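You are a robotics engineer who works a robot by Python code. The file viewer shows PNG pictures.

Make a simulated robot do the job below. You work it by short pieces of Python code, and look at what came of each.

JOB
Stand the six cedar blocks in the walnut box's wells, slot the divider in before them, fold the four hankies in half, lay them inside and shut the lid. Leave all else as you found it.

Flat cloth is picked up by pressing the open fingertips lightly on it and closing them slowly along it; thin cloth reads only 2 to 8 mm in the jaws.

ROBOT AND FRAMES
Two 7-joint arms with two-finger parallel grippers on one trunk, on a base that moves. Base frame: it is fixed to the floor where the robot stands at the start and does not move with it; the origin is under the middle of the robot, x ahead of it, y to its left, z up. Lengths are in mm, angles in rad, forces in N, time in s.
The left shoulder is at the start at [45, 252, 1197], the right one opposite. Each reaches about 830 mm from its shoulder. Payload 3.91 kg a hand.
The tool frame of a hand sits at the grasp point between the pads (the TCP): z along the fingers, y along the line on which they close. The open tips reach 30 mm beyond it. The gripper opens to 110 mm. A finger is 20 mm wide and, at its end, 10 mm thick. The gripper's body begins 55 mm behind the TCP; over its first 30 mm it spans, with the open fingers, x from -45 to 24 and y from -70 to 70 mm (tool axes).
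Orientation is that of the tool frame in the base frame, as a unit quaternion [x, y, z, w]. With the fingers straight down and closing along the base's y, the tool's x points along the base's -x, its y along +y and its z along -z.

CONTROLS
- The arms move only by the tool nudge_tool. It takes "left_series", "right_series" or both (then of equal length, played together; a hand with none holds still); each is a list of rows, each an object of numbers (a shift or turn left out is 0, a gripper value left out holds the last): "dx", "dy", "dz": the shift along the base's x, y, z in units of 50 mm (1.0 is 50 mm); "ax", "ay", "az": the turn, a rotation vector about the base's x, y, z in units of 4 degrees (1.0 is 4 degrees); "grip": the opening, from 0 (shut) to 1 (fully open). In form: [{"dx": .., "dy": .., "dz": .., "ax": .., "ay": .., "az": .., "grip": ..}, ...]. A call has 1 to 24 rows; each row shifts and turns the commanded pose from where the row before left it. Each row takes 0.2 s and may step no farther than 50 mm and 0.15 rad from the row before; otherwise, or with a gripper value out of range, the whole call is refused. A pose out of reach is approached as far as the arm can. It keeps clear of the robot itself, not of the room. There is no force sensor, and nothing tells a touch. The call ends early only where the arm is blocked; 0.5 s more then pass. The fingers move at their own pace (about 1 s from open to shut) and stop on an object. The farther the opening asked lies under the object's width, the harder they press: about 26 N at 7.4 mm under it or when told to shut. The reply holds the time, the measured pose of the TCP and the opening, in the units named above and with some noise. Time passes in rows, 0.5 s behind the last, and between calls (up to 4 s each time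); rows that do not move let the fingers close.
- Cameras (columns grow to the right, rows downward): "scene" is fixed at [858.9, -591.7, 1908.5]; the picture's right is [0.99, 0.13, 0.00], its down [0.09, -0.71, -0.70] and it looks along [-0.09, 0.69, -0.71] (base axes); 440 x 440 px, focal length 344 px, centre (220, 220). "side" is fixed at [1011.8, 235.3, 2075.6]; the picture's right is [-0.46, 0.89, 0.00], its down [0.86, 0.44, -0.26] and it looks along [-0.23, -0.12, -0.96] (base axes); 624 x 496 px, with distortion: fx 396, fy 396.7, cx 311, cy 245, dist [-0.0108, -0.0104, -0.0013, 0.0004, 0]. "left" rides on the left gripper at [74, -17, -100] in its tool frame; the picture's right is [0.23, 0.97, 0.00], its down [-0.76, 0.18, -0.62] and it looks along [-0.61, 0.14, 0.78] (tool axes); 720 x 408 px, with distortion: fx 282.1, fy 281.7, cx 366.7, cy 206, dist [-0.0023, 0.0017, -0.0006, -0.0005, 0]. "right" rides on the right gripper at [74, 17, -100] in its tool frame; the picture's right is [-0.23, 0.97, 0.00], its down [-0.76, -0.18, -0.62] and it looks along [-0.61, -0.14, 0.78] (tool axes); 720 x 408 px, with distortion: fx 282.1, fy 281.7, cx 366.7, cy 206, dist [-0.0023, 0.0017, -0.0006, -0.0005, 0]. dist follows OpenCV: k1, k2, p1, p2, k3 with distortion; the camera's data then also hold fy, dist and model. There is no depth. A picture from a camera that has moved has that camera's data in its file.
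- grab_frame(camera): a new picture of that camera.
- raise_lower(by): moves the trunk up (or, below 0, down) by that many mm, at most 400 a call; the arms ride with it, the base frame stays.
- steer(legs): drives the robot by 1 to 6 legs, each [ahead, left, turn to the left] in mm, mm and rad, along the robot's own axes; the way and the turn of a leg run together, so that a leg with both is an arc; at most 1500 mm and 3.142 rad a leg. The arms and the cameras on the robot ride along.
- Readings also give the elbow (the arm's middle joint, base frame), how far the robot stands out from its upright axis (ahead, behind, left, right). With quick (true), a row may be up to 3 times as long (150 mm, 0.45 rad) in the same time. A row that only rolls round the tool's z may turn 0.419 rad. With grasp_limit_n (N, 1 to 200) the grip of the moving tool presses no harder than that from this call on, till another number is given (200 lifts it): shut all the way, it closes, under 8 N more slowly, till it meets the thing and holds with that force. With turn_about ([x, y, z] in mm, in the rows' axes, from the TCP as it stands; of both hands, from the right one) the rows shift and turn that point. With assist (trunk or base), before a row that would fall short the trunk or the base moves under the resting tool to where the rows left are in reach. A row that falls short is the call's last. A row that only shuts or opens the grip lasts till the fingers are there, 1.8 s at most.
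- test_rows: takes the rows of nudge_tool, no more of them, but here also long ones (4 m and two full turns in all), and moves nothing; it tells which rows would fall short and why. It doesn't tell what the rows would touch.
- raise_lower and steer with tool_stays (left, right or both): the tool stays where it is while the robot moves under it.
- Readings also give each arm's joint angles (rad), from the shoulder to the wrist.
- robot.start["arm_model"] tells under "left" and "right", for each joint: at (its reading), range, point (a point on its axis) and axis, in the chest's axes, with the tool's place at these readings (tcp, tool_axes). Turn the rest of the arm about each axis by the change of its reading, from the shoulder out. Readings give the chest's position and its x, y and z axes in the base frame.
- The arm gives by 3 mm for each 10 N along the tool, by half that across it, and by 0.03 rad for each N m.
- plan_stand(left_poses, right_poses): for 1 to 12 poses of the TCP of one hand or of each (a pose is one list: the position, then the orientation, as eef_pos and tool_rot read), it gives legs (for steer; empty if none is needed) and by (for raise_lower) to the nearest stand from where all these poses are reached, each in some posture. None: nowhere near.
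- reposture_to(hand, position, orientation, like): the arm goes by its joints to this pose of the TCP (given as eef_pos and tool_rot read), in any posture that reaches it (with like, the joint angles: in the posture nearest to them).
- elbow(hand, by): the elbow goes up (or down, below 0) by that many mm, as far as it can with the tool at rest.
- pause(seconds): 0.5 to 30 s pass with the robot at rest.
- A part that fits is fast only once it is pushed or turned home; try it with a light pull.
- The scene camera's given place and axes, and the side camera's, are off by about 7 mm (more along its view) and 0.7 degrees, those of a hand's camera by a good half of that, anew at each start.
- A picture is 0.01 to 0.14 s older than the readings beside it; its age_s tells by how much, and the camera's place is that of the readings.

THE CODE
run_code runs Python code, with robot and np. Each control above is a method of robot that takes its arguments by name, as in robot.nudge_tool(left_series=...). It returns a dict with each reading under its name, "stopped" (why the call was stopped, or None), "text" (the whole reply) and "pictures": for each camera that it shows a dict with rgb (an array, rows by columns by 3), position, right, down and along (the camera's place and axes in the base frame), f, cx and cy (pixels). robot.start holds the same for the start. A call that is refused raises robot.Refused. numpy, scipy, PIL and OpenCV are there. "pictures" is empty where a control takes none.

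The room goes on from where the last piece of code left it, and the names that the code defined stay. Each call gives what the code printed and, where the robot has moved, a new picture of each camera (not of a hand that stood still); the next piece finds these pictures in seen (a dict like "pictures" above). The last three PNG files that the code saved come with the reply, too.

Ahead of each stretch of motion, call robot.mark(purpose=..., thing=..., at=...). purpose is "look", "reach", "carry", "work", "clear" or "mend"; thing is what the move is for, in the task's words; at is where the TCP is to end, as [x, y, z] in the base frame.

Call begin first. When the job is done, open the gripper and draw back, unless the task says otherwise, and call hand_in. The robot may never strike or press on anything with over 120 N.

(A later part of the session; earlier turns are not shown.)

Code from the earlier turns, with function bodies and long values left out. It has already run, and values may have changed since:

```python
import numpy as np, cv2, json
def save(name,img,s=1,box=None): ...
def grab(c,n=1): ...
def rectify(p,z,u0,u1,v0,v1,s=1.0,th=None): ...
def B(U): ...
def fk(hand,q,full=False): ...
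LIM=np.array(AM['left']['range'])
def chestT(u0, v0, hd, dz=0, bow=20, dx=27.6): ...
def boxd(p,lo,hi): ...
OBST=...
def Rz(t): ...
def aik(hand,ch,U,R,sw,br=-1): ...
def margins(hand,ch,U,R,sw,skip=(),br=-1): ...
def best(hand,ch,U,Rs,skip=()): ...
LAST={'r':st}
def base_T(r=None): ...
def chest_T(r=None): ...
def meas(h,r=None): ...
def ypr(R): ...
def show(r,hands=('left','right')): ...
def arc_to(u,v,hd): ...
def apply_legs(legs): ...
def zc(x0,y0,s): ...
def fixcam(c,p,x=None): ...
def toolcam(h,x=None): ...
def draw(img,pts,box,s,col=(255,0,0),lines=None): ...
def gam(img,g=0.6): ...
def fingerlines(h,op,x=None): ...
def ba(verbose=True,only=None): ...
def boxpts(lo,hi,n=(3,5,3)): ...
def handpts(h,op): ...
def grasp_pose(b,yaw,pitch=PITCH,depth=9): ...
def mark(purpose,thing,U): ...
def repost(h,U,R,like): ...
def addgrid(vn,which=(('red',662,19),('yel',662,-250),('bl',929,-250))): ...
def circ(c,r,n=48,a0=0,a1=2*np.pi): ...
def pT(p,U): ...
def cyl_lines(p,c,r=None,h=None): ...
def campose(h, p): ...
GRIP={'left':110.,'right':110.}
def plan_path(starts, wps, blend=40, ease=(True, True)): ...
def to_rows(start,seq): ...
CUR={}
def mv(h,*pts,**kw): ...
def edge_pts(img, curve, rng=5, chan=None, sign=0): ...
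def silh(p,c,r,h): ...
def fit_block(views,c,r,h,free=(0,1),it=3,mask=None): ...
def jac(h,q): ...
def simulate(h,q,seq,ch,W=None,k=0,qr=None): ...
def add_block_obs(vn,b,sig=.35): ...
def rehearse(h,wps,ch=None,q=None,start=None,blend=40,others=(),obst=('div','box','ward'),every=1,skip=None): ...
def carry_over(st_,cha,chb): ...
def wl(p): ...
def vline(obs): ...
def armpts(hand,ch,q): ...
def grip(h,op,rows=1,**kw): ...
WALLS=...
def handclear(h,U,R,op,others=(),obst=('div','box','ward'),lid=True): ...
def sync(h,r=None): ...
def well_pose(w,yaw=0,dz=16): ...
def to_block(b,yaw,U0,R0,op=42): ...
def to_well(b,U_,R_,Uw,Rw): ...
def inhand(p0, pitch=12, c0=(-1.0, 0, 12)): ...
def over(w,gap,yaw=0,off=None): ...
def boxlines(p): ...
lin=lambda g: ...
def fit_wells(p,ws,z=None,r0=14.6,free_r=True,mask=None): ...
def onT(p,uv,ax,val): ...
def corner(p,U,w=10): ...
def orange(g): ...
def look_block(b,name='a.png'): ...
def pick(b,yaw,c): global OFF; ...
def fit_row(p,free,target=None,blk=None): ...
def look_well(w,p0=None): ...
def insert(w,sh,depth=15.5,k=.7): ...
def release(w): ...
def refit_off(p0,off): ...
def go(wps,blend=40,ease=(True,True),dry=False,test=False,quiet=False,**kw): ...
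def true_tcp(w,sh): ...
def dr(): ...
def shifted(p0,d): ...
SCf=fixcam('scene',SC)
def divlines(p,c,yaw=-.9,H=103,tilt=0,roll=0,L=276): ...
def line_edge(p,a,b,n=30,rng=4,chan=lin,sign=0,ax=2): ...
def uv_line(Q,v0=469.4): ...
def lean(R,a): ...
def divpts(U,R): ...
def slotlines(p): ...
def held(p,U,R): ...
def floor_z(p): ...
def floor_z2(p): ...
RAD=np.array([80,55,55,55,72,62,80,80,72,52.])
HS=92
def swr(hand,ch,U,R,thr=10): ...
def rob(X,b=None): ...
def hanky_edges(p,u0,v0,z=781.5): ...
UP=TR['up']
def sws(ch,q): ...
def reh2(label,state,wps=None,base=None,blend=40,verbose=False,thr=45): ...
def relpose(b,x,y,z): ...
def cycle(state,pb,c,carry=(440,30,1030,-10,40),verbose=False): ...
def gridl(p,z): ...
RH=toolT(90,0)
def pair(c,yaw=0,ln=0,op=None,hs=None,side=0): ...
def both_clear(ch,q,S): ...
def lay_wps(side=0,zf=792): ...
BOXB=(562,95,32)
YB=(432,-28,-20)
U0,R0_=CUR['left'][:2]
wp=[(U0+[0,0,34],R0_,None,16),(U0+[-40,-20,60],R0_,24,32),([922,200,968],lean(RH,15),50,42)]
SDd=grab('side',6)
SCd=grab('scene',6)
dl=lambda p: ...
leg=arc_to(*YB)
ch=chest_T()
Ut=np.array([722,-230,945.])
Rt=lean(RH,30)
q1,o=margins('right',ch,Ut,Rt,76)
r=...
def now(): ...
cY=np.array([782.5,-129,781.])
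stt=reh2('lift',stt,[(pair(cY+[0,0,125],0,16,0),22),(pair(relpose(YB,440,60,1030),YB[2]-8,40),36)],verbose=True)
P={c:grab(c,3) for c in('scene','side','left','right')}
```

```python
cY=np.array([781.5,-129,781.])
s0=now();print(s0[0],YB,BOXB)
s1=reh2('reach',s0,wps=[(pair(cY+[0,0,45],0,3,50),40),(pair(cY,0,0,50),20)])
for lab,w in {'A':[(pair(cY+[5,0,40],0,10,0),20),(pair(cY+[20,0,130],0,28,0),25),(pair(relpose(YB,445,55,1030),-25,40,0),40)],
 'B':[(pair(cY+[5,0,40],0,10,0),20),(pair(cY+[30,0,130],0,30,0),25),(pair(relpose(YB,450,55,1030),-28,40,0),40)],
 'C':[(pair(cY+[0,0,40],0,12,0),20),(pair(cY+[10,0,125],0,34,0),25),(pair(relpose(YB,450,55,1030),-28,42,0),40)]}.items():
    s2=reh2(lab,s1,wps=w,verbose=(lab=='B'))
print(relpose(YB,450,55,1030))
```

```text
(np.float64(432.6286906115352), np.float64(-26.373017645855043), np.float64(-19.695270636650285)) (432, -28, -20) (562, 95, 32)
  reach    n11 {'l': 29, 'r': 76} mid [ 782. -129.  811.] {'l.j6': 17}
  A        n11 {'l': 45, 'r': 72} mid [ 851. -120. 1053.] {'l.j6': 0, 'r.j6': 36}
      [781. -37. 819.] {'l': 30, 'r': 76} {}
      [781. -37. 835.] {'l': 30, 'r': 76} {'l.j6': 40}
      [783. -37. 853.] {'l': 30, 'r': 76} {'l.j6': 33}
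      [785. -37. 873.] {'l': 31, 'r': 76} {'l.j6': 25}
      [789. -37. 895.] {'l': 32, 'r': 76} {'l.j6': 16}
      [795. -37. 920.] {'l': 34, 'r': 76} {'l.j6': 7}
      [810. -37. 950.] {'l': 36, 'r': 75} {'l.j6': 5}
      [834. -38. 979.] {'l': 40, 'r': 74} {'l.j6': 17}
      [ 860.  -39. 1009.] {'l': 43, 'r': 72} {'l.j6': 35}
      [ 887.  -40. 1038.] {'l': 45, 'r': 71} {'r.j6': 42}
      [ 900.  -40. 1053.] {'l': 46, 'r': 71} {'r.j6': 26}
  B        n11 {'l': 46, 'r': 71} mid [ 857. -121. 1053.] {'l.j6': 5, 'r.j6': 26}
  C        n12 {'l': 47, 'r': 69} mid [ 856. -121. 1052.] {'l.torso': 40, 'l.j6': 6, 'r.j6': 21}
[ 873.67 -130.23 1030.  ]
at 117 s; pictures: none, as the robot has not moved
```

```python
rs=[robot.grab_frame(camera='left') for i in range(8)]
print([k for k in rs[0]])
for r in rs:print(r.get('time_s'),r.get('left_eef_pos'),np.round(r['pictures']['left']['position'],1))
```

```text
['stopped', 'text', 'taken', 'pictures']
None None [ 913.7 -127.8 1068.1]
None None [ 913.7 -127.8 1068.1]
None None [ 913.7 -127.8 1068.1]
None None [ 913.7 -127.8 1068.1]
None None [ 913.7 -127.8 1068.1]
None None [ 913.7 -127.8 1068.1]
None None [ 913.7 -127.8 1068.1]
None None [ 913.7 -127.8 1068.1]
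at 117 s; pictures: none, as the robot has not moved
```

```python
s2=reh2('B',s1,wps=[(pair(cY+[5,0,40],0,10,0),20),(pair(cY+[30,0,130],0,30,0),25),(pair(relpose(YB,450,55,1030),-28,40,0),40)])
mark('reach','yellow hanky',cY+[0,0,28])
w=[(pair(cY+[0,0,60],0,4,50),40),(pair(cY+[0,0,18],0,0,50),22)]
reh2('reach',now(),wps=w,verbose=True)
go(w,test=True)
r=go(w)
PL=grab('left',3);PR=grab('right',3)
save('a.png',np.vstack([PL['rgb'],PR['rgb']]),1.5)
```

```text
B        n11 {'l': 46, 'r': 71} mid [ 857. -121. 1053.] {'l.j6': 5, 'r.j6': 26}
      [913. 188. 961.] {'l': 54, 'r': 76} {}
      [896. 159. 949.] {'l': 51, 'r': 76} {'l.j6': 41}
      [878. 129. 937.] {'l': 48, 'r': 76} {'l.j6': 31}
      [861.  99. 926.] {'l': 45, 'r': 76} {'l.j6': 23}
      [843.  70. 914.] {'l': 41, 'r': 76} {'l.j6': 17}
      [825.  40. 902.] {'l': 38, 'r': 76} {'l.j6': 12}
      [808.  11. 890.] {'l': 35, 'r': 76} {'l.j6': 10}
      [791. -18. 878.] {'l': 32, 'r': 76} {'l.j6': 10}
      [781. -35. 859.] {'l': 30, 'r': 76} {'l.j6': 18}
      [781. -37. 839.] {'l': 29, 'r': 76} {'l.j6': 31}
      [782. -37. 829.] {'l': 30, 'r': 76} {'l.j6': 37}
  reach    n11 {'l': 30, 'r': 76} mid [ 782. -129.  829.] {'l.j6': 10}
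11 rows: every row is in reach
t 119.3 stopped None base [432.6 -26.4 -19.7] chest [ 415.3  -19.  1261.7] bow 6.9 out [456.0, 280.0, 395.0, 405.0]
  left [779.8 -37.8 828.2] ypr [90.2  0.2  0. ] open 50.5 q [ 0.43  0.28 -0.77  1.85  0.43 -1.86  2.77] sw 29 elbow [657. 237. 959.] {}
  right [ 781.6 -222.8  826.6] ypr [90.  -0.2 -0. ] open 51.1 q [ 1.13  0.36 -1.56  1.56  1.04 -1.39 -0.67] sw 76 elbow [ 575. -441. 1092.] {}
   err left [ 0.71 -1.13 -0.82] [0.05 0.04 0.16] rows 11
   err right [-0.89 -0.31 -0.63] [-0.03 -0.01  0.15] rows 11
at 119 s; pictures: scene, right, left, side, a.png
```

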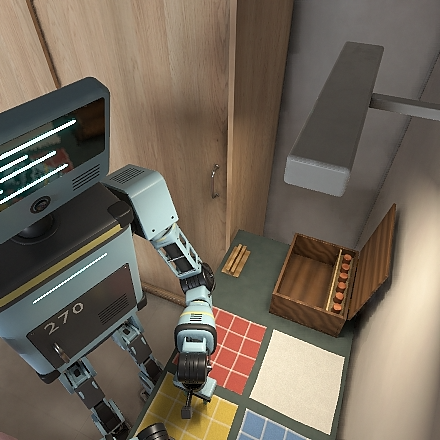

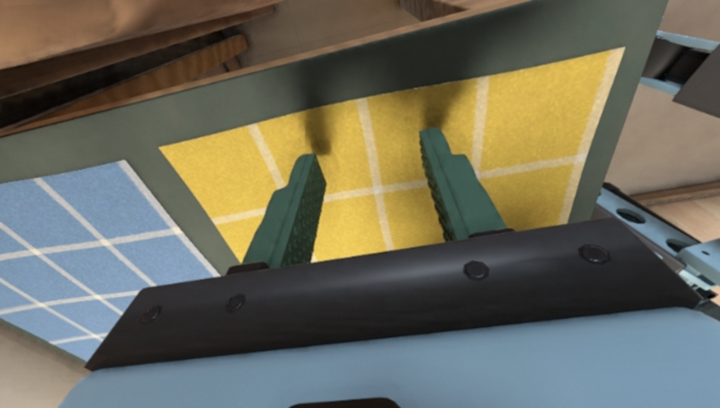

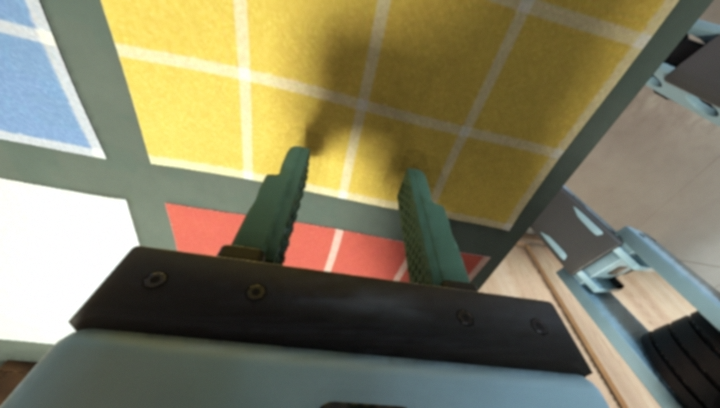

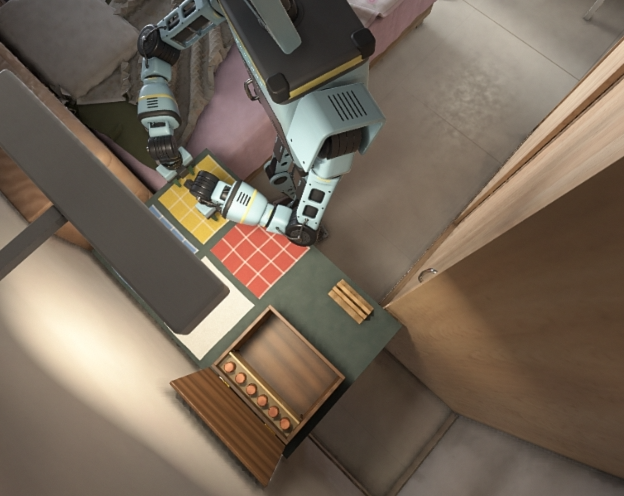

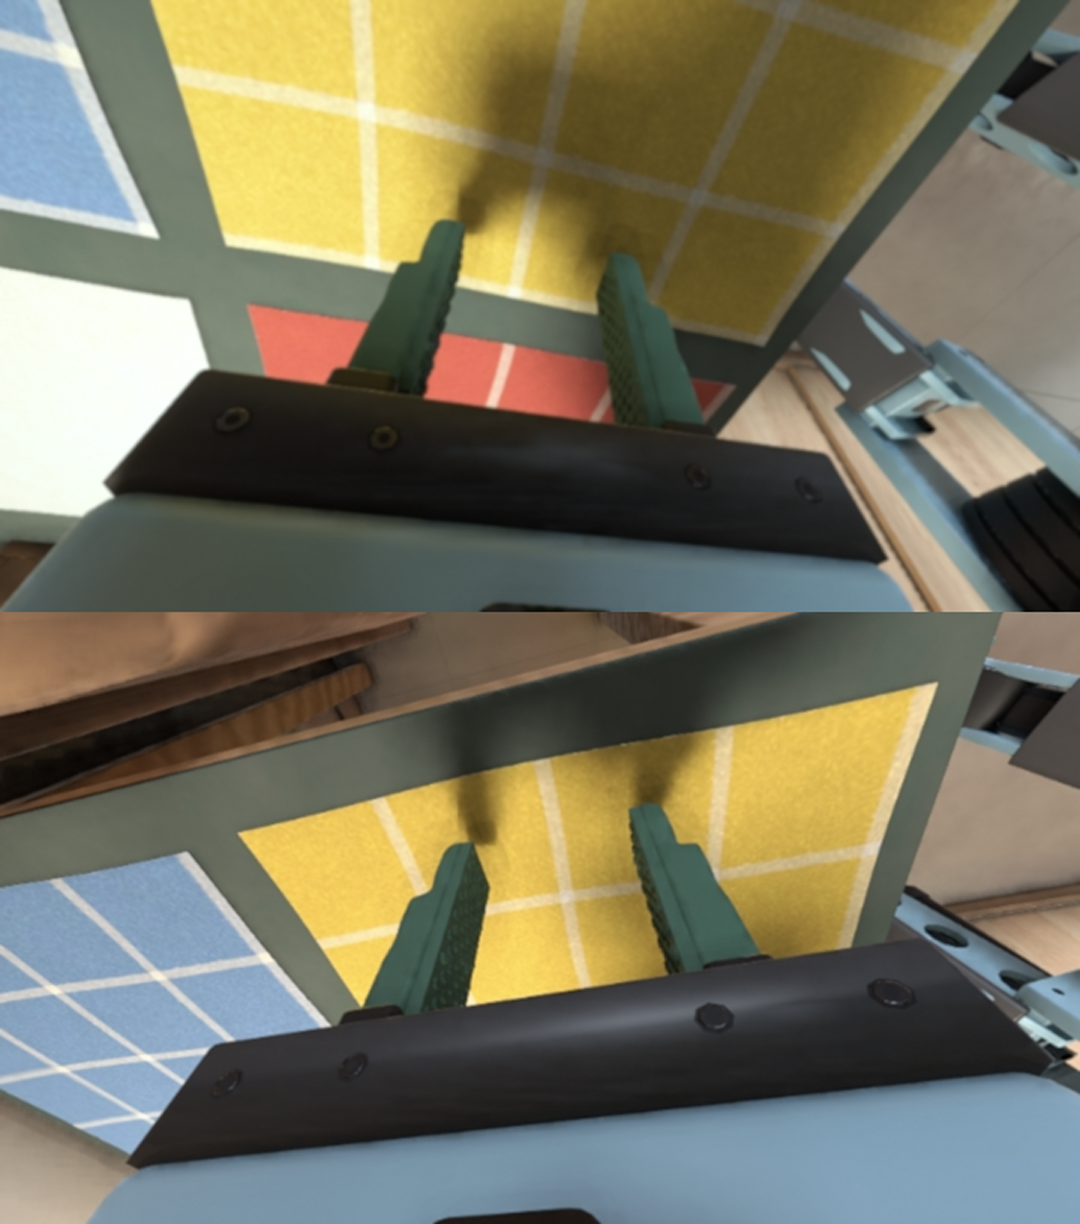

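```python
pl=fixcam('left',PL);pr=fixcam('right',PR)
for p,pts in((pl,[(150.3,163.3),(510,230),(245,75),(362,106),(465,132)]),(pr,[(159.5,147),(625,47),(125,160)])):
    for z in(779,781.5,784):print(z,[onT(p,uv,2,z).round(1)[:2] for uv in pts])
a=rectify(pl,781.5,640,940,-280,20,2.5);b=rectify(pr,781.5,640,940,-280,20,2.5)
for im in(a,b):
    for u in(661.5,781.5,901.5):cv2.line(im,(0,int((940-u)*2.5)),(749,int((940-u)*2.5)),(255,0,0),1)
    for v in(-249,-129,-9):cv2.line(im,(int((20-v)*2.5),0),(int((20-v)*2.5),749),(255,0,0),1)
save('a.png',np.hstack([a,b]))
print(CUR['left'][0],CUR['right'][0])
```

```text
779 [array([903.7,  -6. ]), array([659.2,  -3.2]), array([845.7, -70.7]), array([785.6, -68.6]), array([725.4, -67.1])]
781.5 [array([902. ,  -7.9]), array([661.4,  -5.2]), array([844.9, -71.6]), array([785.8, -69.4]), array([726.6, -68. ])]
784 [array([900.2,  -9.8]), array([663.7,  -7.1]), array([844.1, -72.4]), array([785.9, -70.3]), array([727.7, -68.9])]
779 [array([ 899.4, -244.5]), array([ 654.6, -241.7]), array([ 925.1, -241.5])]
781.5 [array([ 897.1, -245.3]), array([ 656.5, -242.5]), array([ 922.4, -242.4])]
784 [array([ 894.9, -246.1]), array([ 658.4, -243.3]), array([ 919.8, -243.2])]
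[782.21 -38.13 828.18] [ 780.61 -221.31  828.37]
at 119 s; pictures: a.png
```

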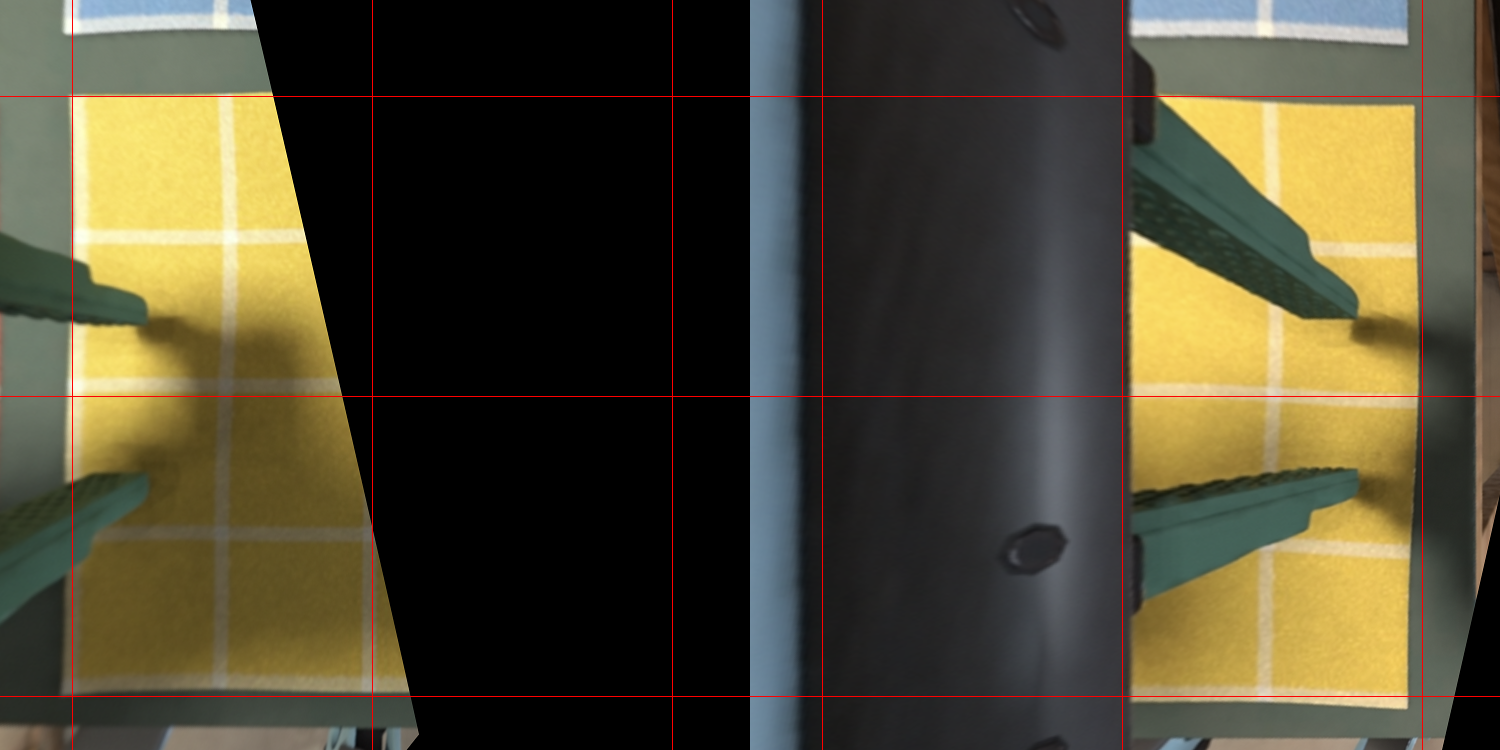

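```python
tg={'left':(np.array([781.7,-34.5,809.0]),RH,50),'right':(np.array([777.5,-217.5,809.0]),RH,50)}
q0={h:np.array(LAST['r'][h+'_joint angles']) for h in tg};c0=chest_T()
up={h:(tg[h][0]+[0,0,8],RH,50) for h in tg}
r=go([(up,8),(tg,5)],blend=3)
for h in tg:
    p0=c0[1]@fk(h,q0[h])[0]+c0[0];c1=chest_T();p1=c1[1]@fk(h,np.array(r[h+'_joint angles']))[0]+c1[0];print(h,p0.round(1),p1.round(1),r[h+'_joint angles'])
PL2=grab('left',3);PR2=grab('right',3)
save('a.png',np.vstack([PL2['rgb'],PR2['rgb']]),1.5)
```

```text
t 120.5 stopped None base [432.6 -26.4 -19.7] chest [ 415.   -18.8 1261.6] bow 6.9 out [452.0, 280.0, 398.0, 401.0]
  left [782.  -33.9 811.1] ypr [89.7 -0.1 -0.1] open 50.5 q [ 0.42  0.29 -0.78  1.81  0.42 -1.81  2.74] sw 29 elbow [652. 245. 956.] {}
  right [ 778.1 -218.2  811.3] ypr [90.  -0.2 -0. ] open 51.1 q [ 1.12  0.35 -1.59  1.53  1.03 -1.35 -0.66] sw 77 elbow [ 576. -434. 1087.] {}
   err left [1.15 0.08 2.49] [ 0.05  0.09 -0.3 ] rows 5
   err right [-1.2   0.58  3.24] [ 0.01 -0.08  0.12] rows 5
left [780.1 -37.9 827.9] [780.5 -33.2 809.8] [0.415, 0.29, -0.775, 1.812, 0.422, -1.808, 2.742]
right [ 781.2 -221.7  826.3] [ 778.5 -217.9  810.7] [1.117, 0.349, -1.588, 1.532, 1.026, -1.349, -0.663]
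at 121 s; pictures: scene, right, left, side, a.png
```

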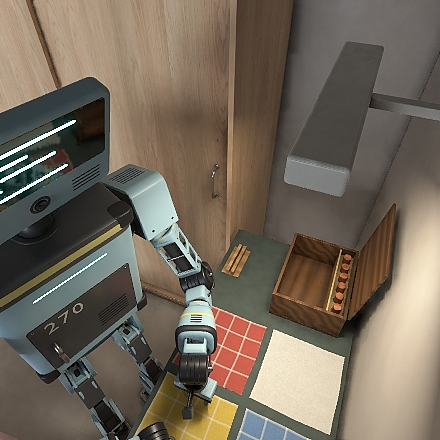

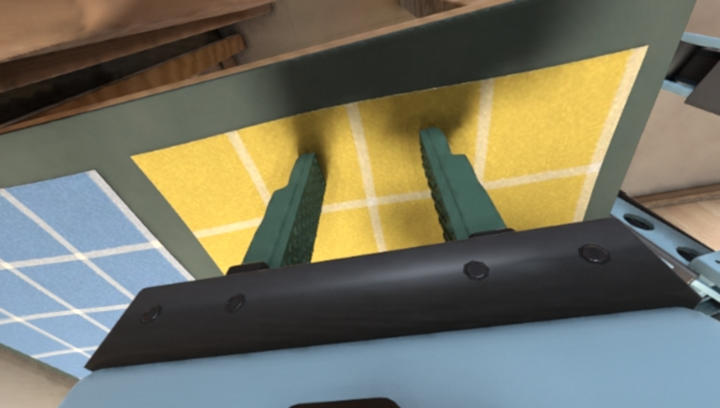

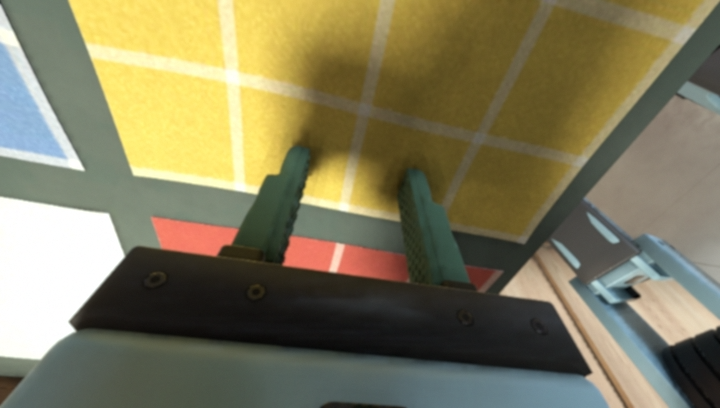

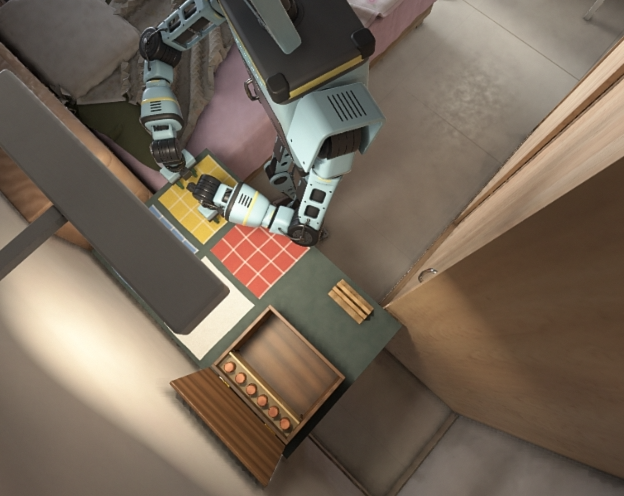

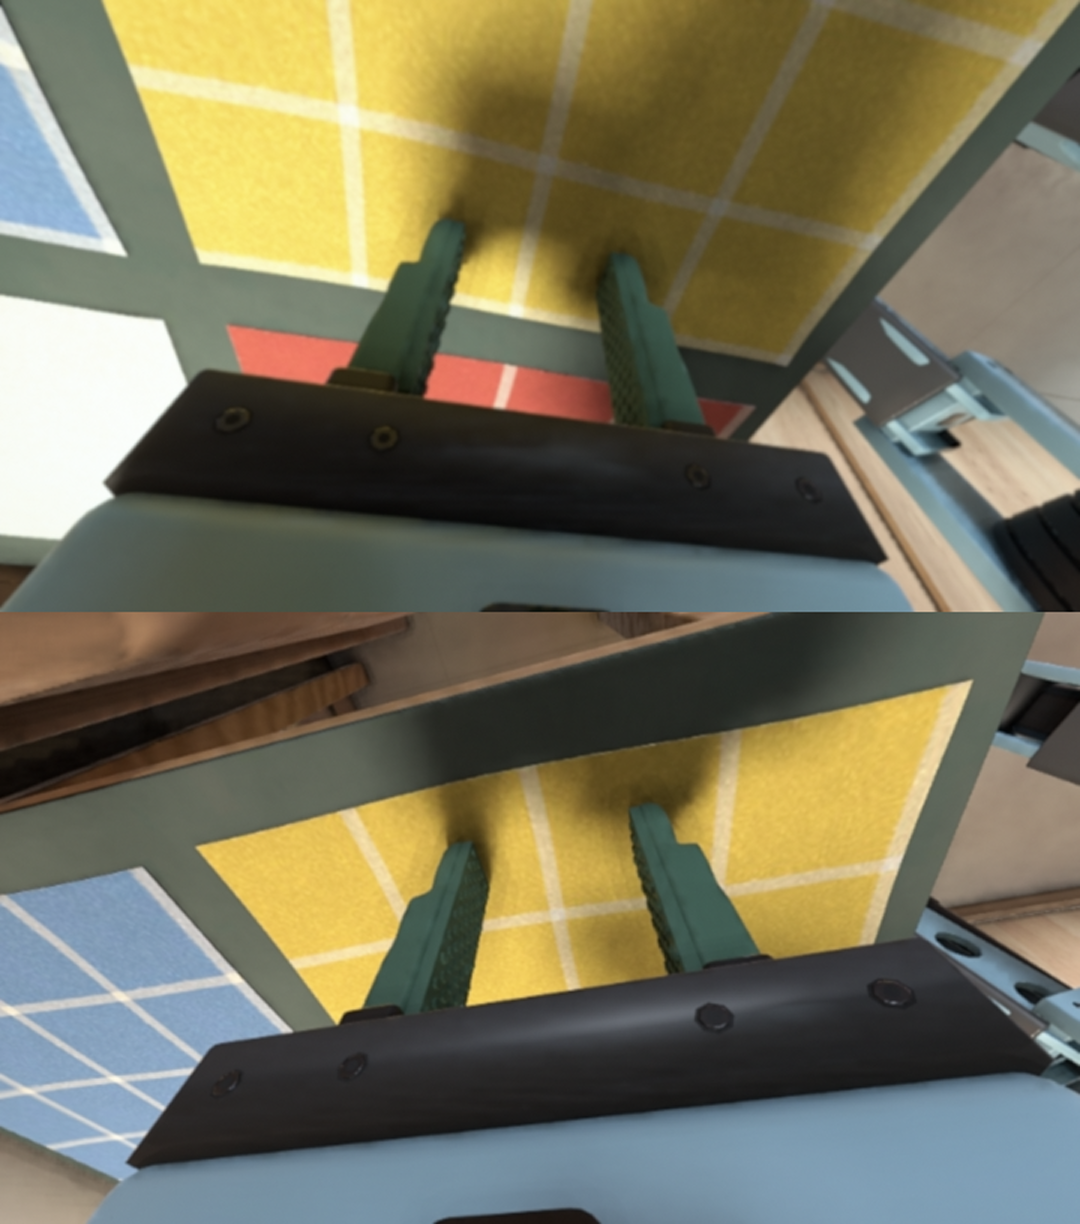

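```python
def pinch(hs=('left','right'),op0=50,step=5):
    ops=list(np.arange(op0-step,0,-step))+[0]
    r=robot.nudge_tool(**{h+'_series':[{'grip':float(o/110)} for o in ops] for h in hs})
    for h in hs:GRIP[h]=0;sync(h)
    show(r,hs);return r
mark('work','yellow hanky',cY+[0,0,28])
r=pinch()
PL3=grab('left',3);PR3=grab('right',3)
save('a.png',np.vstack([PL3['rgb'],PR3['rgb']]),1.5)
```

```text
t 129.4 stopped None base [432.6 -26.4 -19.7] chest [ 414.8  -18.7 1261.9] bow 6.8 out [452.0, 280.0, 401.0, 400.0]
  left [781.8 -34.4 812.2] ypr [89.6 -0.  -0.4] open 4.9 q [ 0.42  0.3  -0.79  1.81  0.43 -1.8   2.75] sw 30 elbow [654. 246. 957.] {}
  right [ 778.3 -217.1  811.3] ypr [89.6 -0.   0. ] open 8.1 q [ 1.11  0.35 -1.59  1.53  1.03 -1.35 -0.66] sw 77 elbow [ 575. -434. 1085.] {}
at 129 s; pictures: scene, right, left, side, a.png
```

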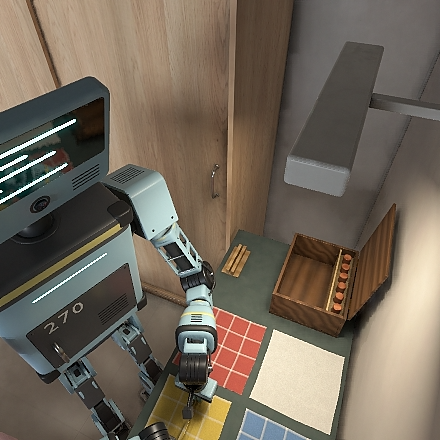

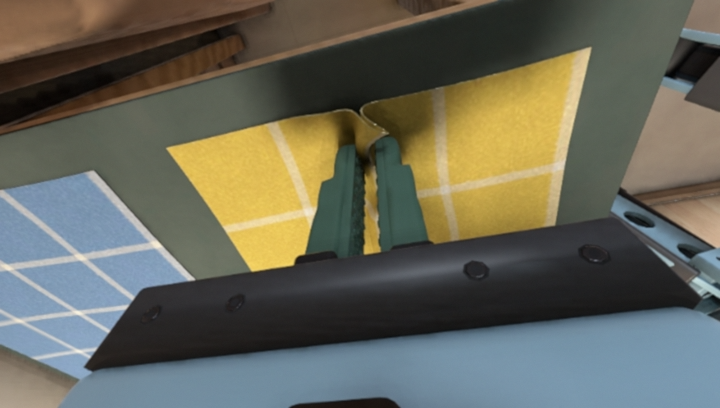

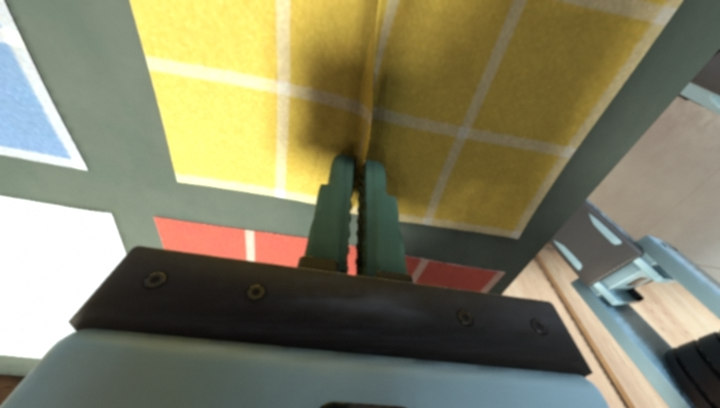

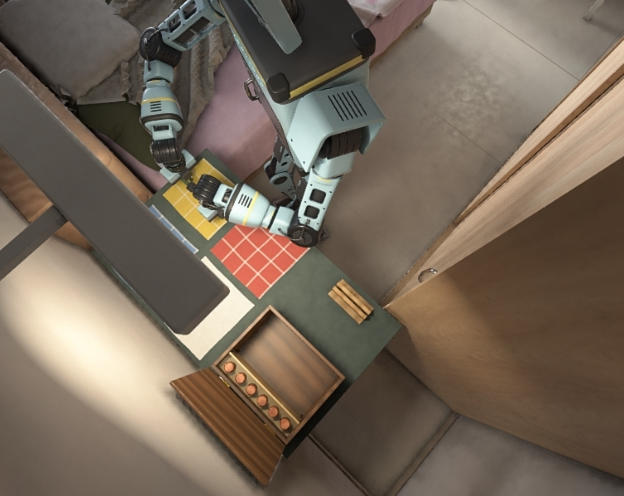

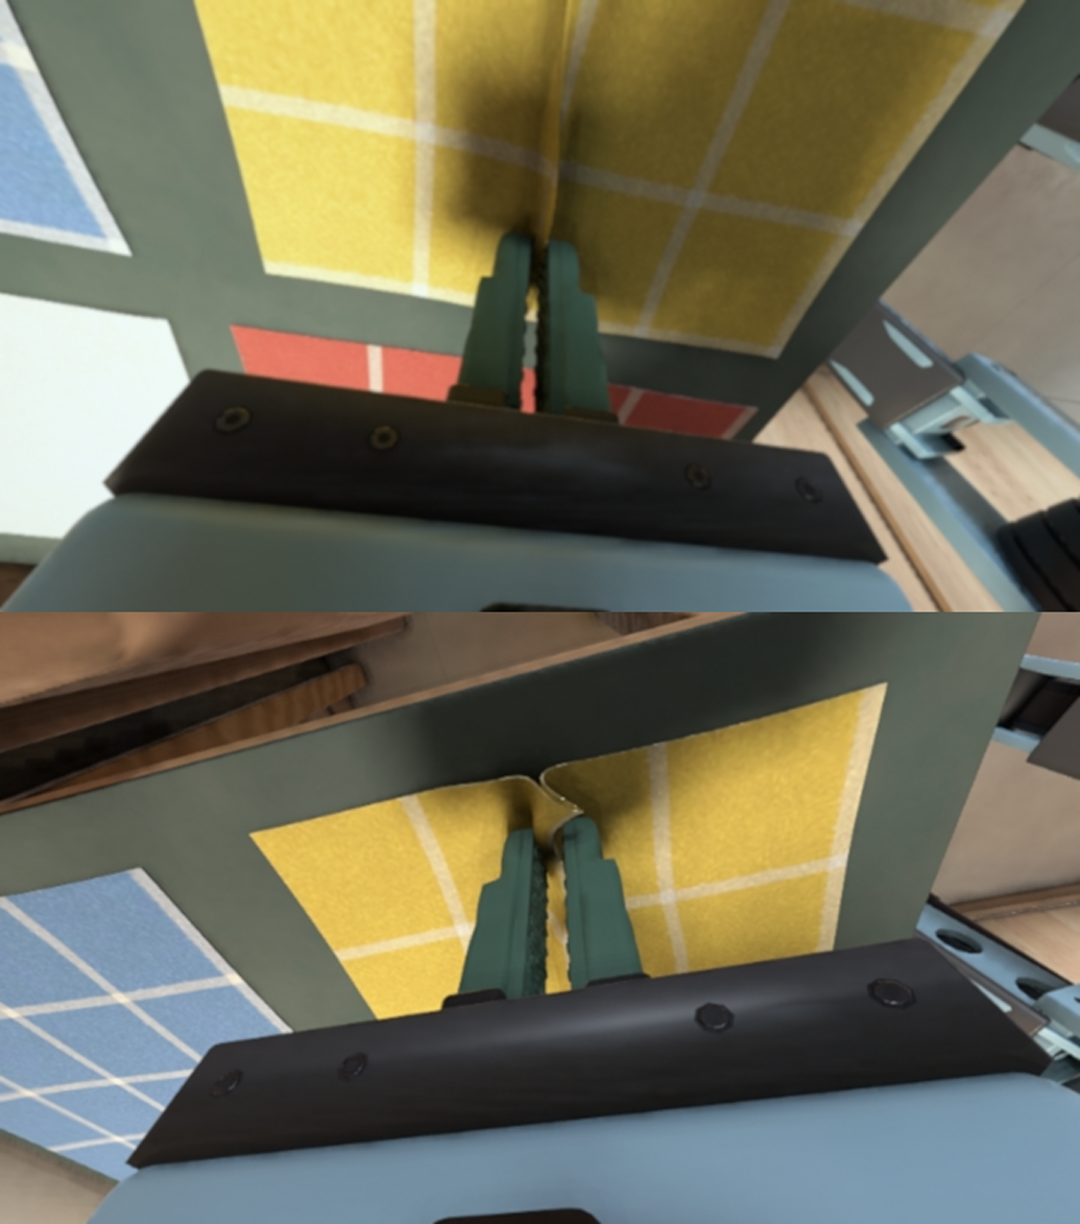

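```python
pl=fixcam('left',PL3);pr=fixcam('right',PR3)
for h,p,pts in(('left',pl,[(176.5,181.5),(518.5,238)]),('right',pr,[(166,147),(590.5,47.5)])):
    Q=[onT(p,uv,2,781.7) for uv in pts];print(h,[q.round(1) for q in Q],'hand',CUR[h][0].round(1),'far',Q[0][0]-CUR[h][0][0],'near',CUR[h][0][0]-Q[1][0])
save('a.png',gam(PR3['rgb'],.7),5,(280,60,460,230))
save('b.png',gam(PL3['rgb'],.6),4,(260,0,470,260))
```

```text
left [array([879.1,  -7.3, 781.7]), array([668.7,  -8.1, 781.7])] hand [782.2 -33.4 811.2] far 96.91625587960016 near 113.51309642694434
right [array([ 875.1, -244.5,  781.7]), array([ 678.6, -244.1,  781.7])] hand [ 777.1 -215.3  812.1] far 98.00098087989556 near 98.5047126684508
at 129 s; pictures: a.png, b.png
```

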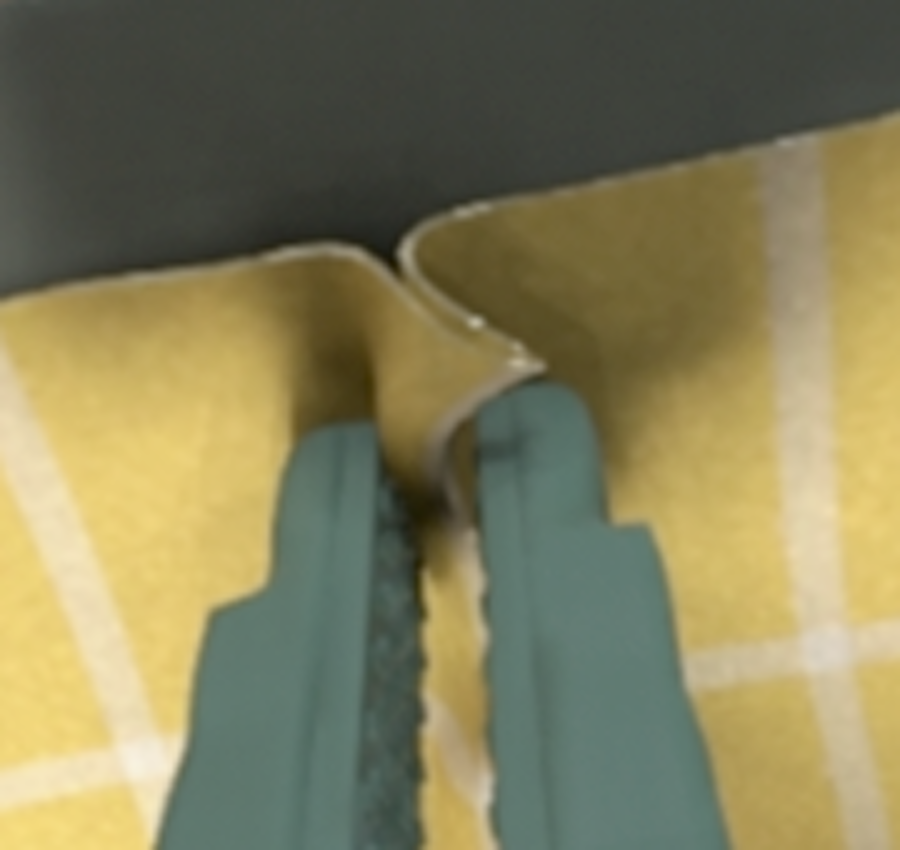

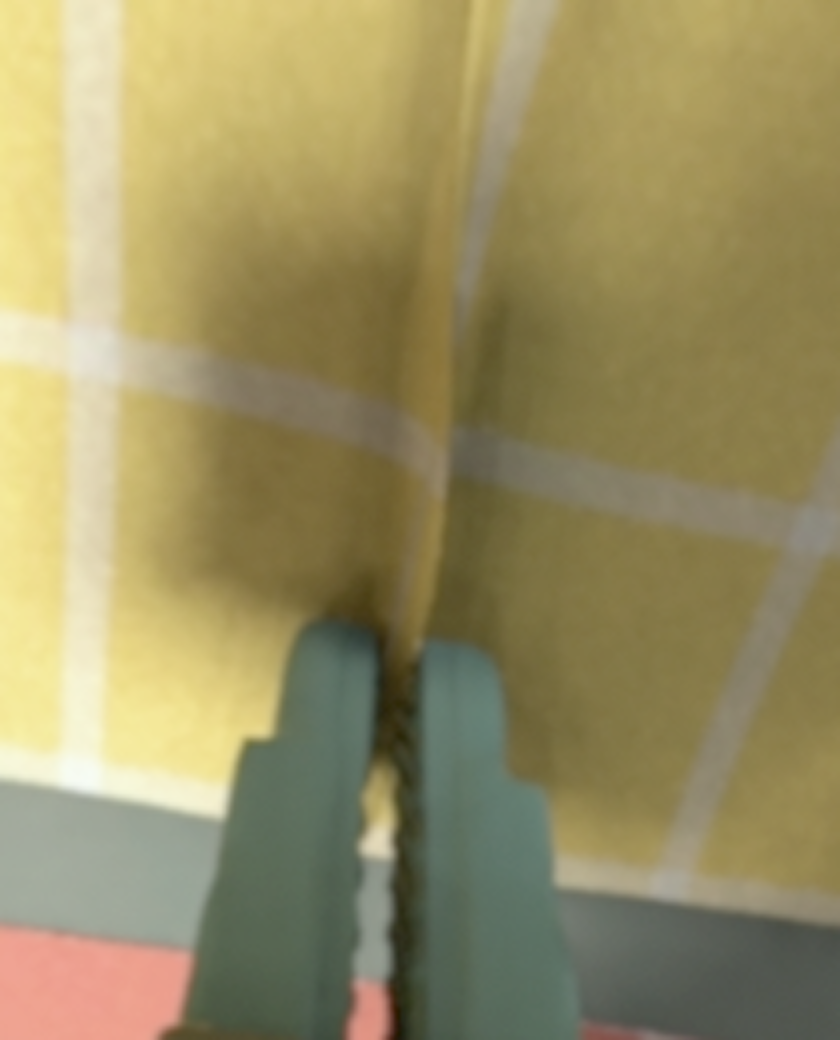

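```python
HS=90.5
cY2=np.array([779.6,-125,781.]);yw=-1.4
car=relpose(base_T(),450,55,1030)
w=[(pair(cY2+[5,0,40],yw,10,0),16),(pair(cY2+[30,0,130],-4,30,0),24),(pair(car,-28,40,0),36)]
s2=reh2('lift',now(),wps=w,verbose=True)
# elbow down, drive, lay (rehearsal)
def with_sw(state,h,sw):
    b,ch,q,S=state;q=dict(q);q[h]=aik(h,ch,S[h][0],S[h][1],sw)[0];return (b,ch,q,S)
for sw in(46,30,22,15):
    print('sw',sw)
    s3=with_sw(s2,'left',sw);print({k:int(v) for k,v in both_clear(*s3[1:]).items() if v<45})
    s4=reh2('drive',s3,base=BOXB)
    s5=reh2('lay',s4,wps=lay_wps())
```

```text
[782. -34. 817.] {'l': 30, 'r': 76} {}
      [782. -34. 829.] {'l': 30, 'r': 76} {'l.j6': 44}
      [782. -34. 842.] {'l': 31, 'r': 76} {'l.j6': 40}
      [784. -34. 857.] {'l': 31, 'r': 76} {'l.j6': 34}
      [787. -34. 874.] {'l': 32, 'r': 76} {'l.j6': 28}
      [791. -34. 893.] {'l': 33, 'r': 76} {'l.j6': 22}
      [797. -34. 914.] {'l': 34, 'r': 76} {'l.j6': 17}
      [807. -34. 939.] {'l': 36, 'r': 75} {'l.j6': 14}
      [825. -35. 965.] {'l': 39, 'r': 74} {'l.j6': 19}
      [846. -35. 990.] {'l': 42, 'r': 73} {'l.j6': 30}
      [ 868.  -36. 1015.] {'l': 44, 'r': 72} {'l.j6': 44}
      [ 889.  -37. 1040.] {'l': 45, 'r': 72} {'r.j6': 39}
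      [ 900.  -37. 1053.] {'l': 46, 'r': 71} {'r.j6': 27}
  lift     n13 {'l': 46, 'r': 71} mid [ 858. -117. 1053.] {'l.j6': 14, 'r.j6': 27}
sw 46
{'r.j6': 27}
  drive    n0 {'l': 45, 'r': 71} mid [ 896.  371. 1052.] {'l.ward': -21, 'l.handle': -32, 'l.trim': 0, 'r.head': 1, 'r.j6': 27, 'leg': 29, 'thigh': 29}
  lay      n18 {'l': 50, 'r': 54} mid [946. 469. 868.] {'l.ward': -30, 'l.handle': -56, 'l.trim': -35, 'r.torso': 28, 'r.j6': 28, 'r.fing-rside': 39, 'l.fing-lside': 38, 'l.fing-divider': 23, 'r.fing-divider': 23, 'l.motor-lside': 25, 'r.rail-rside': 35, 'r.rail-front': 16, 'l.rail-front': 16}
sw 30
{'r.j6': 27}
  drive    n0 {'l': 29, 'r': 71} mid [ 896.  371. 1052.] {'l.ward': 37, 'l.handle': 14, 'r.head': 1, 'r.j6': 27, 'leg': 29, 'thigh': 29}
  lay      n18 {'l': 36, 'r': 54} mid [946. 469. 868.] {'l.ward': 9, 'l.handle': -9, 'l.trim': -1, 'r.torso': 28, 'r.j6': 28, 'r.fing-rside': 39, 'l.fing-lside': 38, 'l.fing-divider': 23, 'r.fing-divider': 23, 'l.motor-lside': 25, 'r.rail-rside': 35, 'r.rail-front': 16, 'l.rail-front': 16}
sw 22
{'l.j6': 38, 'r.j6': 27}
  drive    n0 {'l': 21, 'r': 71} mid [ 896.  371. 1052.] {'l.j6': 38, 'r.head': 1, 'r.j6': 27, 'leg': 29, 'thigh': 29}
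  lay      n18 {'l': 29, 'r': 54} mid [946. 469. 868.] {'l.ward': 28, 'l.handle': 15, 'l.trim': 17, 'l.j6': 42, 'r.torso': 28, 'r.j6': 28, 'r.fing-rside': 39, 'l.fing-lside': 38, 'l.fing-divider': 23, 'r.fing-divider': 23, 'l.motor-lside': 25, 'r.rail-rside': 35, 'r.rail-front': 16, 'l.rail-front': 16}
sw 15
{'l.j6': 34, 'r.j6': 27}
  drive    n0 {'l': 14, 'r': 71} mid [ 896.  371. 1052.] {'l.j6': 34, 'r.head': 1, 'r.j6': 27, 'leg': 29, 'thigh': 29}
  lay      n18 {'l': 23, 'r': 54} mid [946. 469. 868.] {'l.handle': 38, 'l.trim': 34, 'l.j6': 37, 'r.torso': 28, 'r.j6': 28, 'r.fing-rside': 39, 'l.fing-lside': 38, 'l.fing-divider': 23, 'r.fing-divider': 23, 'l.motor-lside': 25, 'r.rail-rside': 35, 'r.rail-front': 16, 'l.rail-front': 16}
at 129 s; pictures: none, as the robot has not moved
```

```python
print(RAD)
s3=with_sw(s2,'left',15)
b,ch0,q,S0=s3
th=np.radians(BOXB[2]-b[2]);d=np.array(BOXB[:2])-b[:2]
for a in np.linspace(0,1,9):
    dd=Rz(-(1-a)*th/2)[:2,:2]@d*np.sin(a*th/2)/np.sin(th/2);bb=(b[0]+dd[0],b[1]+dd[1],b[2]+np.degrees(th)*a);ch=chestT(*bb,*UP)
    c=armpts('right',ch,q['right']);dd=boxd(c[1],*OBST['head'])-c[2];i=dd.argmin()
    print(np.round(bb),int(dd.min()),c[1][i].round(0),c[2][i],'elbow',(ch[1]@fk('right',q['right'],True)[2][3]+ch[0]).round(0))
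```

```text
[80. 55. 55. 55. 72. 62. 80. 80. 72. 52.]
[433. -26. -20.] 173 [ 669. -257. 1177.] 80 elbow [ 614. -431. 1146.]
[454. -18. -13.] 134 [ 706. -265. 1169.] 80 elbow [ 680. -400. 1146.]
[475.  -8.  -7.] 99 [ 753. -225. 1169.] 80 elbow [ 741. -361. 1146.]
[494.   5.  -0.] 46 [ 799. -316. 1146.] 72 elbow [ 799. -316. 1146.]
[511.  19.   6.] 1 [ 850. -265. 1146.] 72 elbow [ 850. -265. 1146.]
[527.  36.  13.] 12 [ 896. -209. 1146.] 72 elbow [ 896. -209. 1146.]
[541.  54.  19.] 69 [ 935. -147. 1146.] 72 elbow [ 935. -147. 1146.]
[553.  74.  26.] 133 [ 967.  -82. 1146.] 72 elbow [ 967.  -82. 1146.]
[562.  95.  32.] 191 [ 843.  -66. 1203.] 55 elbow [ 991.  -13. 1146.]
at 129 s; pictures: none, as the robot has not moved
```

```python
import io,contextlib
def quiet_reh(state,**kw):
    f=io.StringIO()
    with contextlib.redirect_stdout(f):s=reh2('',state,**kw)
    return s,f.getvalue().strip()
base0=now()
for x,y,z,dy,ln in((450,55,1030,-8,40),(420,55,1030,-8,40),(430,90,1030,-8,40),(440,90,1060,-10,45),(420,80,1060,-14,45),(450,100,1030,-16,40)):
    car=relpose(base_T(),x,y,z)
    w=[(pair(cY2+[5,0,40],yw,10,0),16),(pair(cY2+[30,0,130],-4,30,0),24),(pair(car,-19.7+dy,ln,0),36)]
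    s2,t=quiet_reh(base0,wps=w);print((x,y,z,dy,ln));print('   ',t)
    s3=with_sw(s2,'left',15)
    s4,t=quiet_reh(s3,base=BOXB);print('   ',t)
    s4a,t=quiet_reh(s3,base=(492,50,-2));print('    a',t)
    s4b,t=quiet_reh(s4a,base=BOXB);print('    b',t)
```

```text
(450, 55, 1030, -8, 40)
    n13 {'l': 46, 'r': 71} mid [ 858. -117. 1053.] {'l.j6': 14, 'r.j6': 28}
    n0 {'l': 14, 'r': 71} mid [ 896.  371. 1052.] {'l.j6': 33, 'r.head': 1, 'r.j6': 28, 'leg': 29, 'thigh': 29}
    a n0 {'l': 14, 'r': 71} mid [ 923.   92. 1052.] {'l.j6': 33, 'r.j6': 28}
    b n0 {'l': 14, 'r': 71} mid [ 896.  371. 1052.] {'l.j6': 33, 'r.head': 18, 'r.j6': 28, 'thigh': 29}
(420, 55, 1030, -8, 40)
    n12 {'l': 46, 'r': 70} mid [ 830. -107. 1053.] {'l.j6': 14, 'r.j6': 8}
    n0 {'l': 14, 'r': 70} mid [ 871.  355. 1052.] {'l.j6': 21, 'r.head': 1, 'r.j6': 8, 'leg': 29, 'thigh': 29}
    a n0 {'l': 14, 'r': 70} mid [ 893.   93. 1052.] {'l.j6': 21, 'r.j6': 8}
    b n0 {'l': 14, 'r': 70} mid [ 871.  355. 1052.] {'l.j6': 21, 'r.head': 19, 'r.j6': 8, 'thigh': 29}
(430, 90, 1030, -8, 40)
    n13 {'l': 49, 'r': 70} mid [ 851.  -78. 1053.] {'l.j6': 14, 'r.j6': 11}
    n0 {'l': 14, 'r': 70} mid [ 861.  390. 1052.] {'l.j6': 28, 'r.head': 16, 'r.j6': 11, 'leg': 29, 'thigh': 29}
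    a n0 {'l': 14, 'r': 70} mid [ 904.  127. 1052.] {'l.j6': 28, 'r.j6': 11}
    b n0 {'l': 14, 'r': 70} mid [ 861.  390. 1052.] {'l.j6': 28, 'r.head': 43, 'r.j6': 11, 'thigh': 29}
(440, 90, 1060, -10, 45)
    n13 {'l': 49, 'r': 71} mid [ 859.  -79. 1081.] {'l.j6': 15, 'r.j6': 0, 'l.j4': 44, 'r.ERR': -3}
    n0 {'l': 14, 'r': 71} mid [ 867.  395. 1080.] {'l.j6': 36, 'r.head': 26, 'r.j6': 0, 'r.ERR': -3, 'leg': 29, 'thigh': 29}
    a n0 {'l': 14, 'r': 71} mid [ 913.  128. 1080.] {'l.j6': 36, 'r.j6': 0, 'r.ERR': -3}
    b n0 {'l': 14, 'r': 71} mid [ 867.  395. 1080.] {'l.j6': 36, 'r.j6': 0, 'r.ERR': -3, 'thigh': 29}
(420, 80, 1060, -14, 45)
    n13 {'l': 50, 'r': 76} mid [ 837.  -81. 1081.] {'l.j6': 15, 'r.j6': 0, 'l.j4': 35, 'r.ERR': -15}
    n0 {'l': 14, 'r': 76} mid [ 855.  377. 1080.] {'l.j6': 34, 'r.head': 38, 'r.j6': 0, 'r.ERR': -15, 'leg': 29, 'thigh': 29}
    a n0 {'l': 14, 'r': 76} mid [ 893.  120. 1080.] {'l.j6': 34, 'r.j6': 0, 'r.ERR': -15}
    b n0 {'l': 14, 'r': 76} mid [ 855.  377. 1080.] {'l.j6': 34, 'r.j6': 0, 'r.ERR': -15, 'thigh': 29}
(450, 100, 1030, -16, 40)
    n13 {'l': 51, 'r': 69} mid [ 874.  -73. 1053.] {'l.j6': 16, 'r.j6': 0, 'r.ERR': -3}
    n0 {'l': 14, 'r': 69} mid [ 872.  411. 1052.] {'l.handle': 41, 'r.head': 39, 'r.j6': 0, 'r.ERR': -3, 'leg': 29, 'thigh': 29}
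    a n0 {'l': 14, 'r': 69} mid [ 925.  139. 1052.] {'r.j6': 0, 'r.ERR': -3}
    b n0 {'l': 14, 'r': 69} mid [ 872.  411. 1052.] {'l.handle': 41, 'r.j6': 0, 'r.ERR': -3, 'thigh': 29}
at 129 s; pictures: none, as the robot has not moved
```

```python
for x,y,z,dy,ln in((460,120,1035,-8,38),(470,130,1035,-10,38),(470,150,1035,-10,38),(480,120,1035,-12,38),(450,130,1035,-4,38),(470,140,1035,-16,34)):
    car=relpose(base_T(),x,y,z)
    w=[(pair(cY2+[5,0,40],yw,10,0),16),(pair(cY2+[30,0,130],-4,30,0),24),(pair(car,-19.7+dy,ln,0),36)]
    s2,t=quiet_reh(base0,wps=w);print((x,y,z,dy,ln));print('   ',t)
    s3=with_sw(s2,'left',14)
    s4,t=quiet_reh(s3,base=BOXB);print('   ',t)
    s5,t=quiet_reh(s4,wps=lay_wps());print('   ',t)
```

```text
(460, 120, 1035, -8, 38)
    n13 {'l': 49, 'r': 70} mid [ 890.  -60. 1059.] {'l.j6': 15, 'r.j6': 30}
    n0 {'l': 13, 'r': 70} mid [ 871.  431. 1057.] {'l.handle': 42, 'l.j6': 27, 'r.head': 38, 'r.j6': 30, 'leg': 29, 'thigh': 29}
    n18 {'l': 21, 'r': 53} mid [946. 469. 868.] {'l.ward': 42, 'l.handle': 33, 'l.trim': 32, 'l.j6': 30, 'r.torso': 28, 'r.j6': 31, 'r.fing-rside': 39, 'l.fing-lside': 38, 'l.fing-divider': 23, 'r.fing-divider': 23, 'l.motor-lside': 25, 'r.rail-rside': 35, 'r.rail-front': 16, 'l.rail-front': 16}
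(470, 130, 1035, -10, 38)
    n14 {'l': 50, 'r': 70} mid [ 903.  -53. 1059.] {'l.j6': 16, 'r.j6': 29}
    n0 {'l': 13, 'r': 70} mid [ 874.  446. 1057.] {'l.ward': 42, 'l.handle': 31, 'l.trim': 31, 'l.j6': 34, 'r.j6': 29, 'leg': 29, 'thigh': 29}
    n18 {'l': 21, 'r': 53} mid [946. 469. 868.] {'l.ward': 34, 'l.handle': 29, 'l.trim': 24, 'l.j6': 36, 'r.torso': 28, 'r.j6': 30, 'l.fing-lside': 38, 'l.fing-divider': 23, 'r.fing-divider': 23, 'r.rail-rside': 35, 'l.motor-lside': 25, 'r.rail-front': 16, 'l.rail-front': 16}
(470, 150, 1035, -10, 38)
    n14 {'l': 52, 'r': 69} mid [ 910.  -34. 1059.] {'l.j6': 16, 'r.j6': 30}
    n0 {'l': 13, 'r': 69} mid [ 863.  463. 1057.] {'l.ward': 28, 'l.handle': 17, 'l.trim': 17, 'l.j6': 35, 'r.j6': 30, 'leg': 29, 'thigh': 29}
    n18 {'l': 20, 'r': 53} mid [946. 469. 868.] {'l.ward': 25, 'l.handle': 20, 'l.trim': 14, 'l.j6': 37, 'r.torso': 28, 'r.j6': 31, 'r.fing-rside': 39, 'l.fing-lside': 38, 'l.fing-divider': 23, 'r.fing-divider': 23, 'l.motor-lside': 25, 'r.rail-rside': 35, 'r.rail-front': 16, 'l.rail-front': 16}
(480, 120, 1035, -12, 38)
    n14 {'l': 49, 'r': 70} mid [ 909.  -65. 1059.] {'l.j6': 16, 'r.j6': 28}
    n0 {'l': 13, 'r': 70} mid [ 888.  443. 1057.] {'l.ward': 42, 'l.handle': 35, 'l.trim': 32, 'l.j6': 40, 'r.j6': 28, 'leg': 29, 'thigh': 29}
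    n17 {'l': 21, 'r': 53} mid [946. 469. 868.] {'l.ward': 36, 'l.handle': 31, 'l.trim': 26, 'l.j6': 43, 'r.torso': 28, 'r.j6': 29, 'r.fing-rside': 39, 'l.fing-lside': 38, 'l.fing-divider': 22, 'r.fing-divider': 22, 'l.motor-lside': 25, 'r.rail-rside': 36, 'r.rail-front': 16, 'l.rail-front': 16}
(450, 130, 1035, -4, 38)
    n13 {'l': 49, 'r': 70} mid [ 883.  -48. 1059.] {'l.j6': 14, 'r.j6': 39}
    n0 {'l': 13, 'r': 70} mid [ 858.  433. 1057.] {'l.handle': 43, 'l.j6': 17, 'r.head': 38, 'r.j6': 39, 'leg': 29, 'thigh': 29}
    n19 {'l': 21, 'r': 54} mid [946. 469. 868.] {'l.ward': 41, 'l.handle': 32, 'l.trim': 31, 'l.j6': 21, 'r.torso': 28, 'r.j6': 38, 'l.fing-lside': 38, 'l.fing-divider': 23, 'r.fing-divider': 23, 'r.rail-rside': 35, 'l.motor-lside': 25, 'r.rail-front': 16, 'l.rail-front': 16}
(470, 140, 1035, -16, 34)
    n14 {'l': 50, 'r': 68} mid [ 909.  -43. 1060.] {'l.j6': 16, 'r.torso': 43, 'r.j6': 13}
    n0 {'l': 13, 'r': 67} mid [ 870.  457. 1059.] {'l.ward': 21, 'l.handle': 18, 'l.trim': 11, 'l.j6': 23, 'r.torso': 43, 'r.j6': 13, 'leg': 29, 'thigh': 29}
    n18 {'l': 20, 'r': 54} mid [946. 469. 868.] {'l.ward': 23, 'l.handle': 25, 'l.trim': 12, 'l.j6': 26, 'r.torso': 28, 'r.j6': 16, 'l.fing-lside': 38, 'l.fing-divider': 23, 'r.fing-divider': 23, 'r.rail-rside': 35, 'l.motor-lside': 25, 'r.rail-front': 16, 'l.rail-front': 16}
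at 129 s; pictures: none, as the robot has not moved
```

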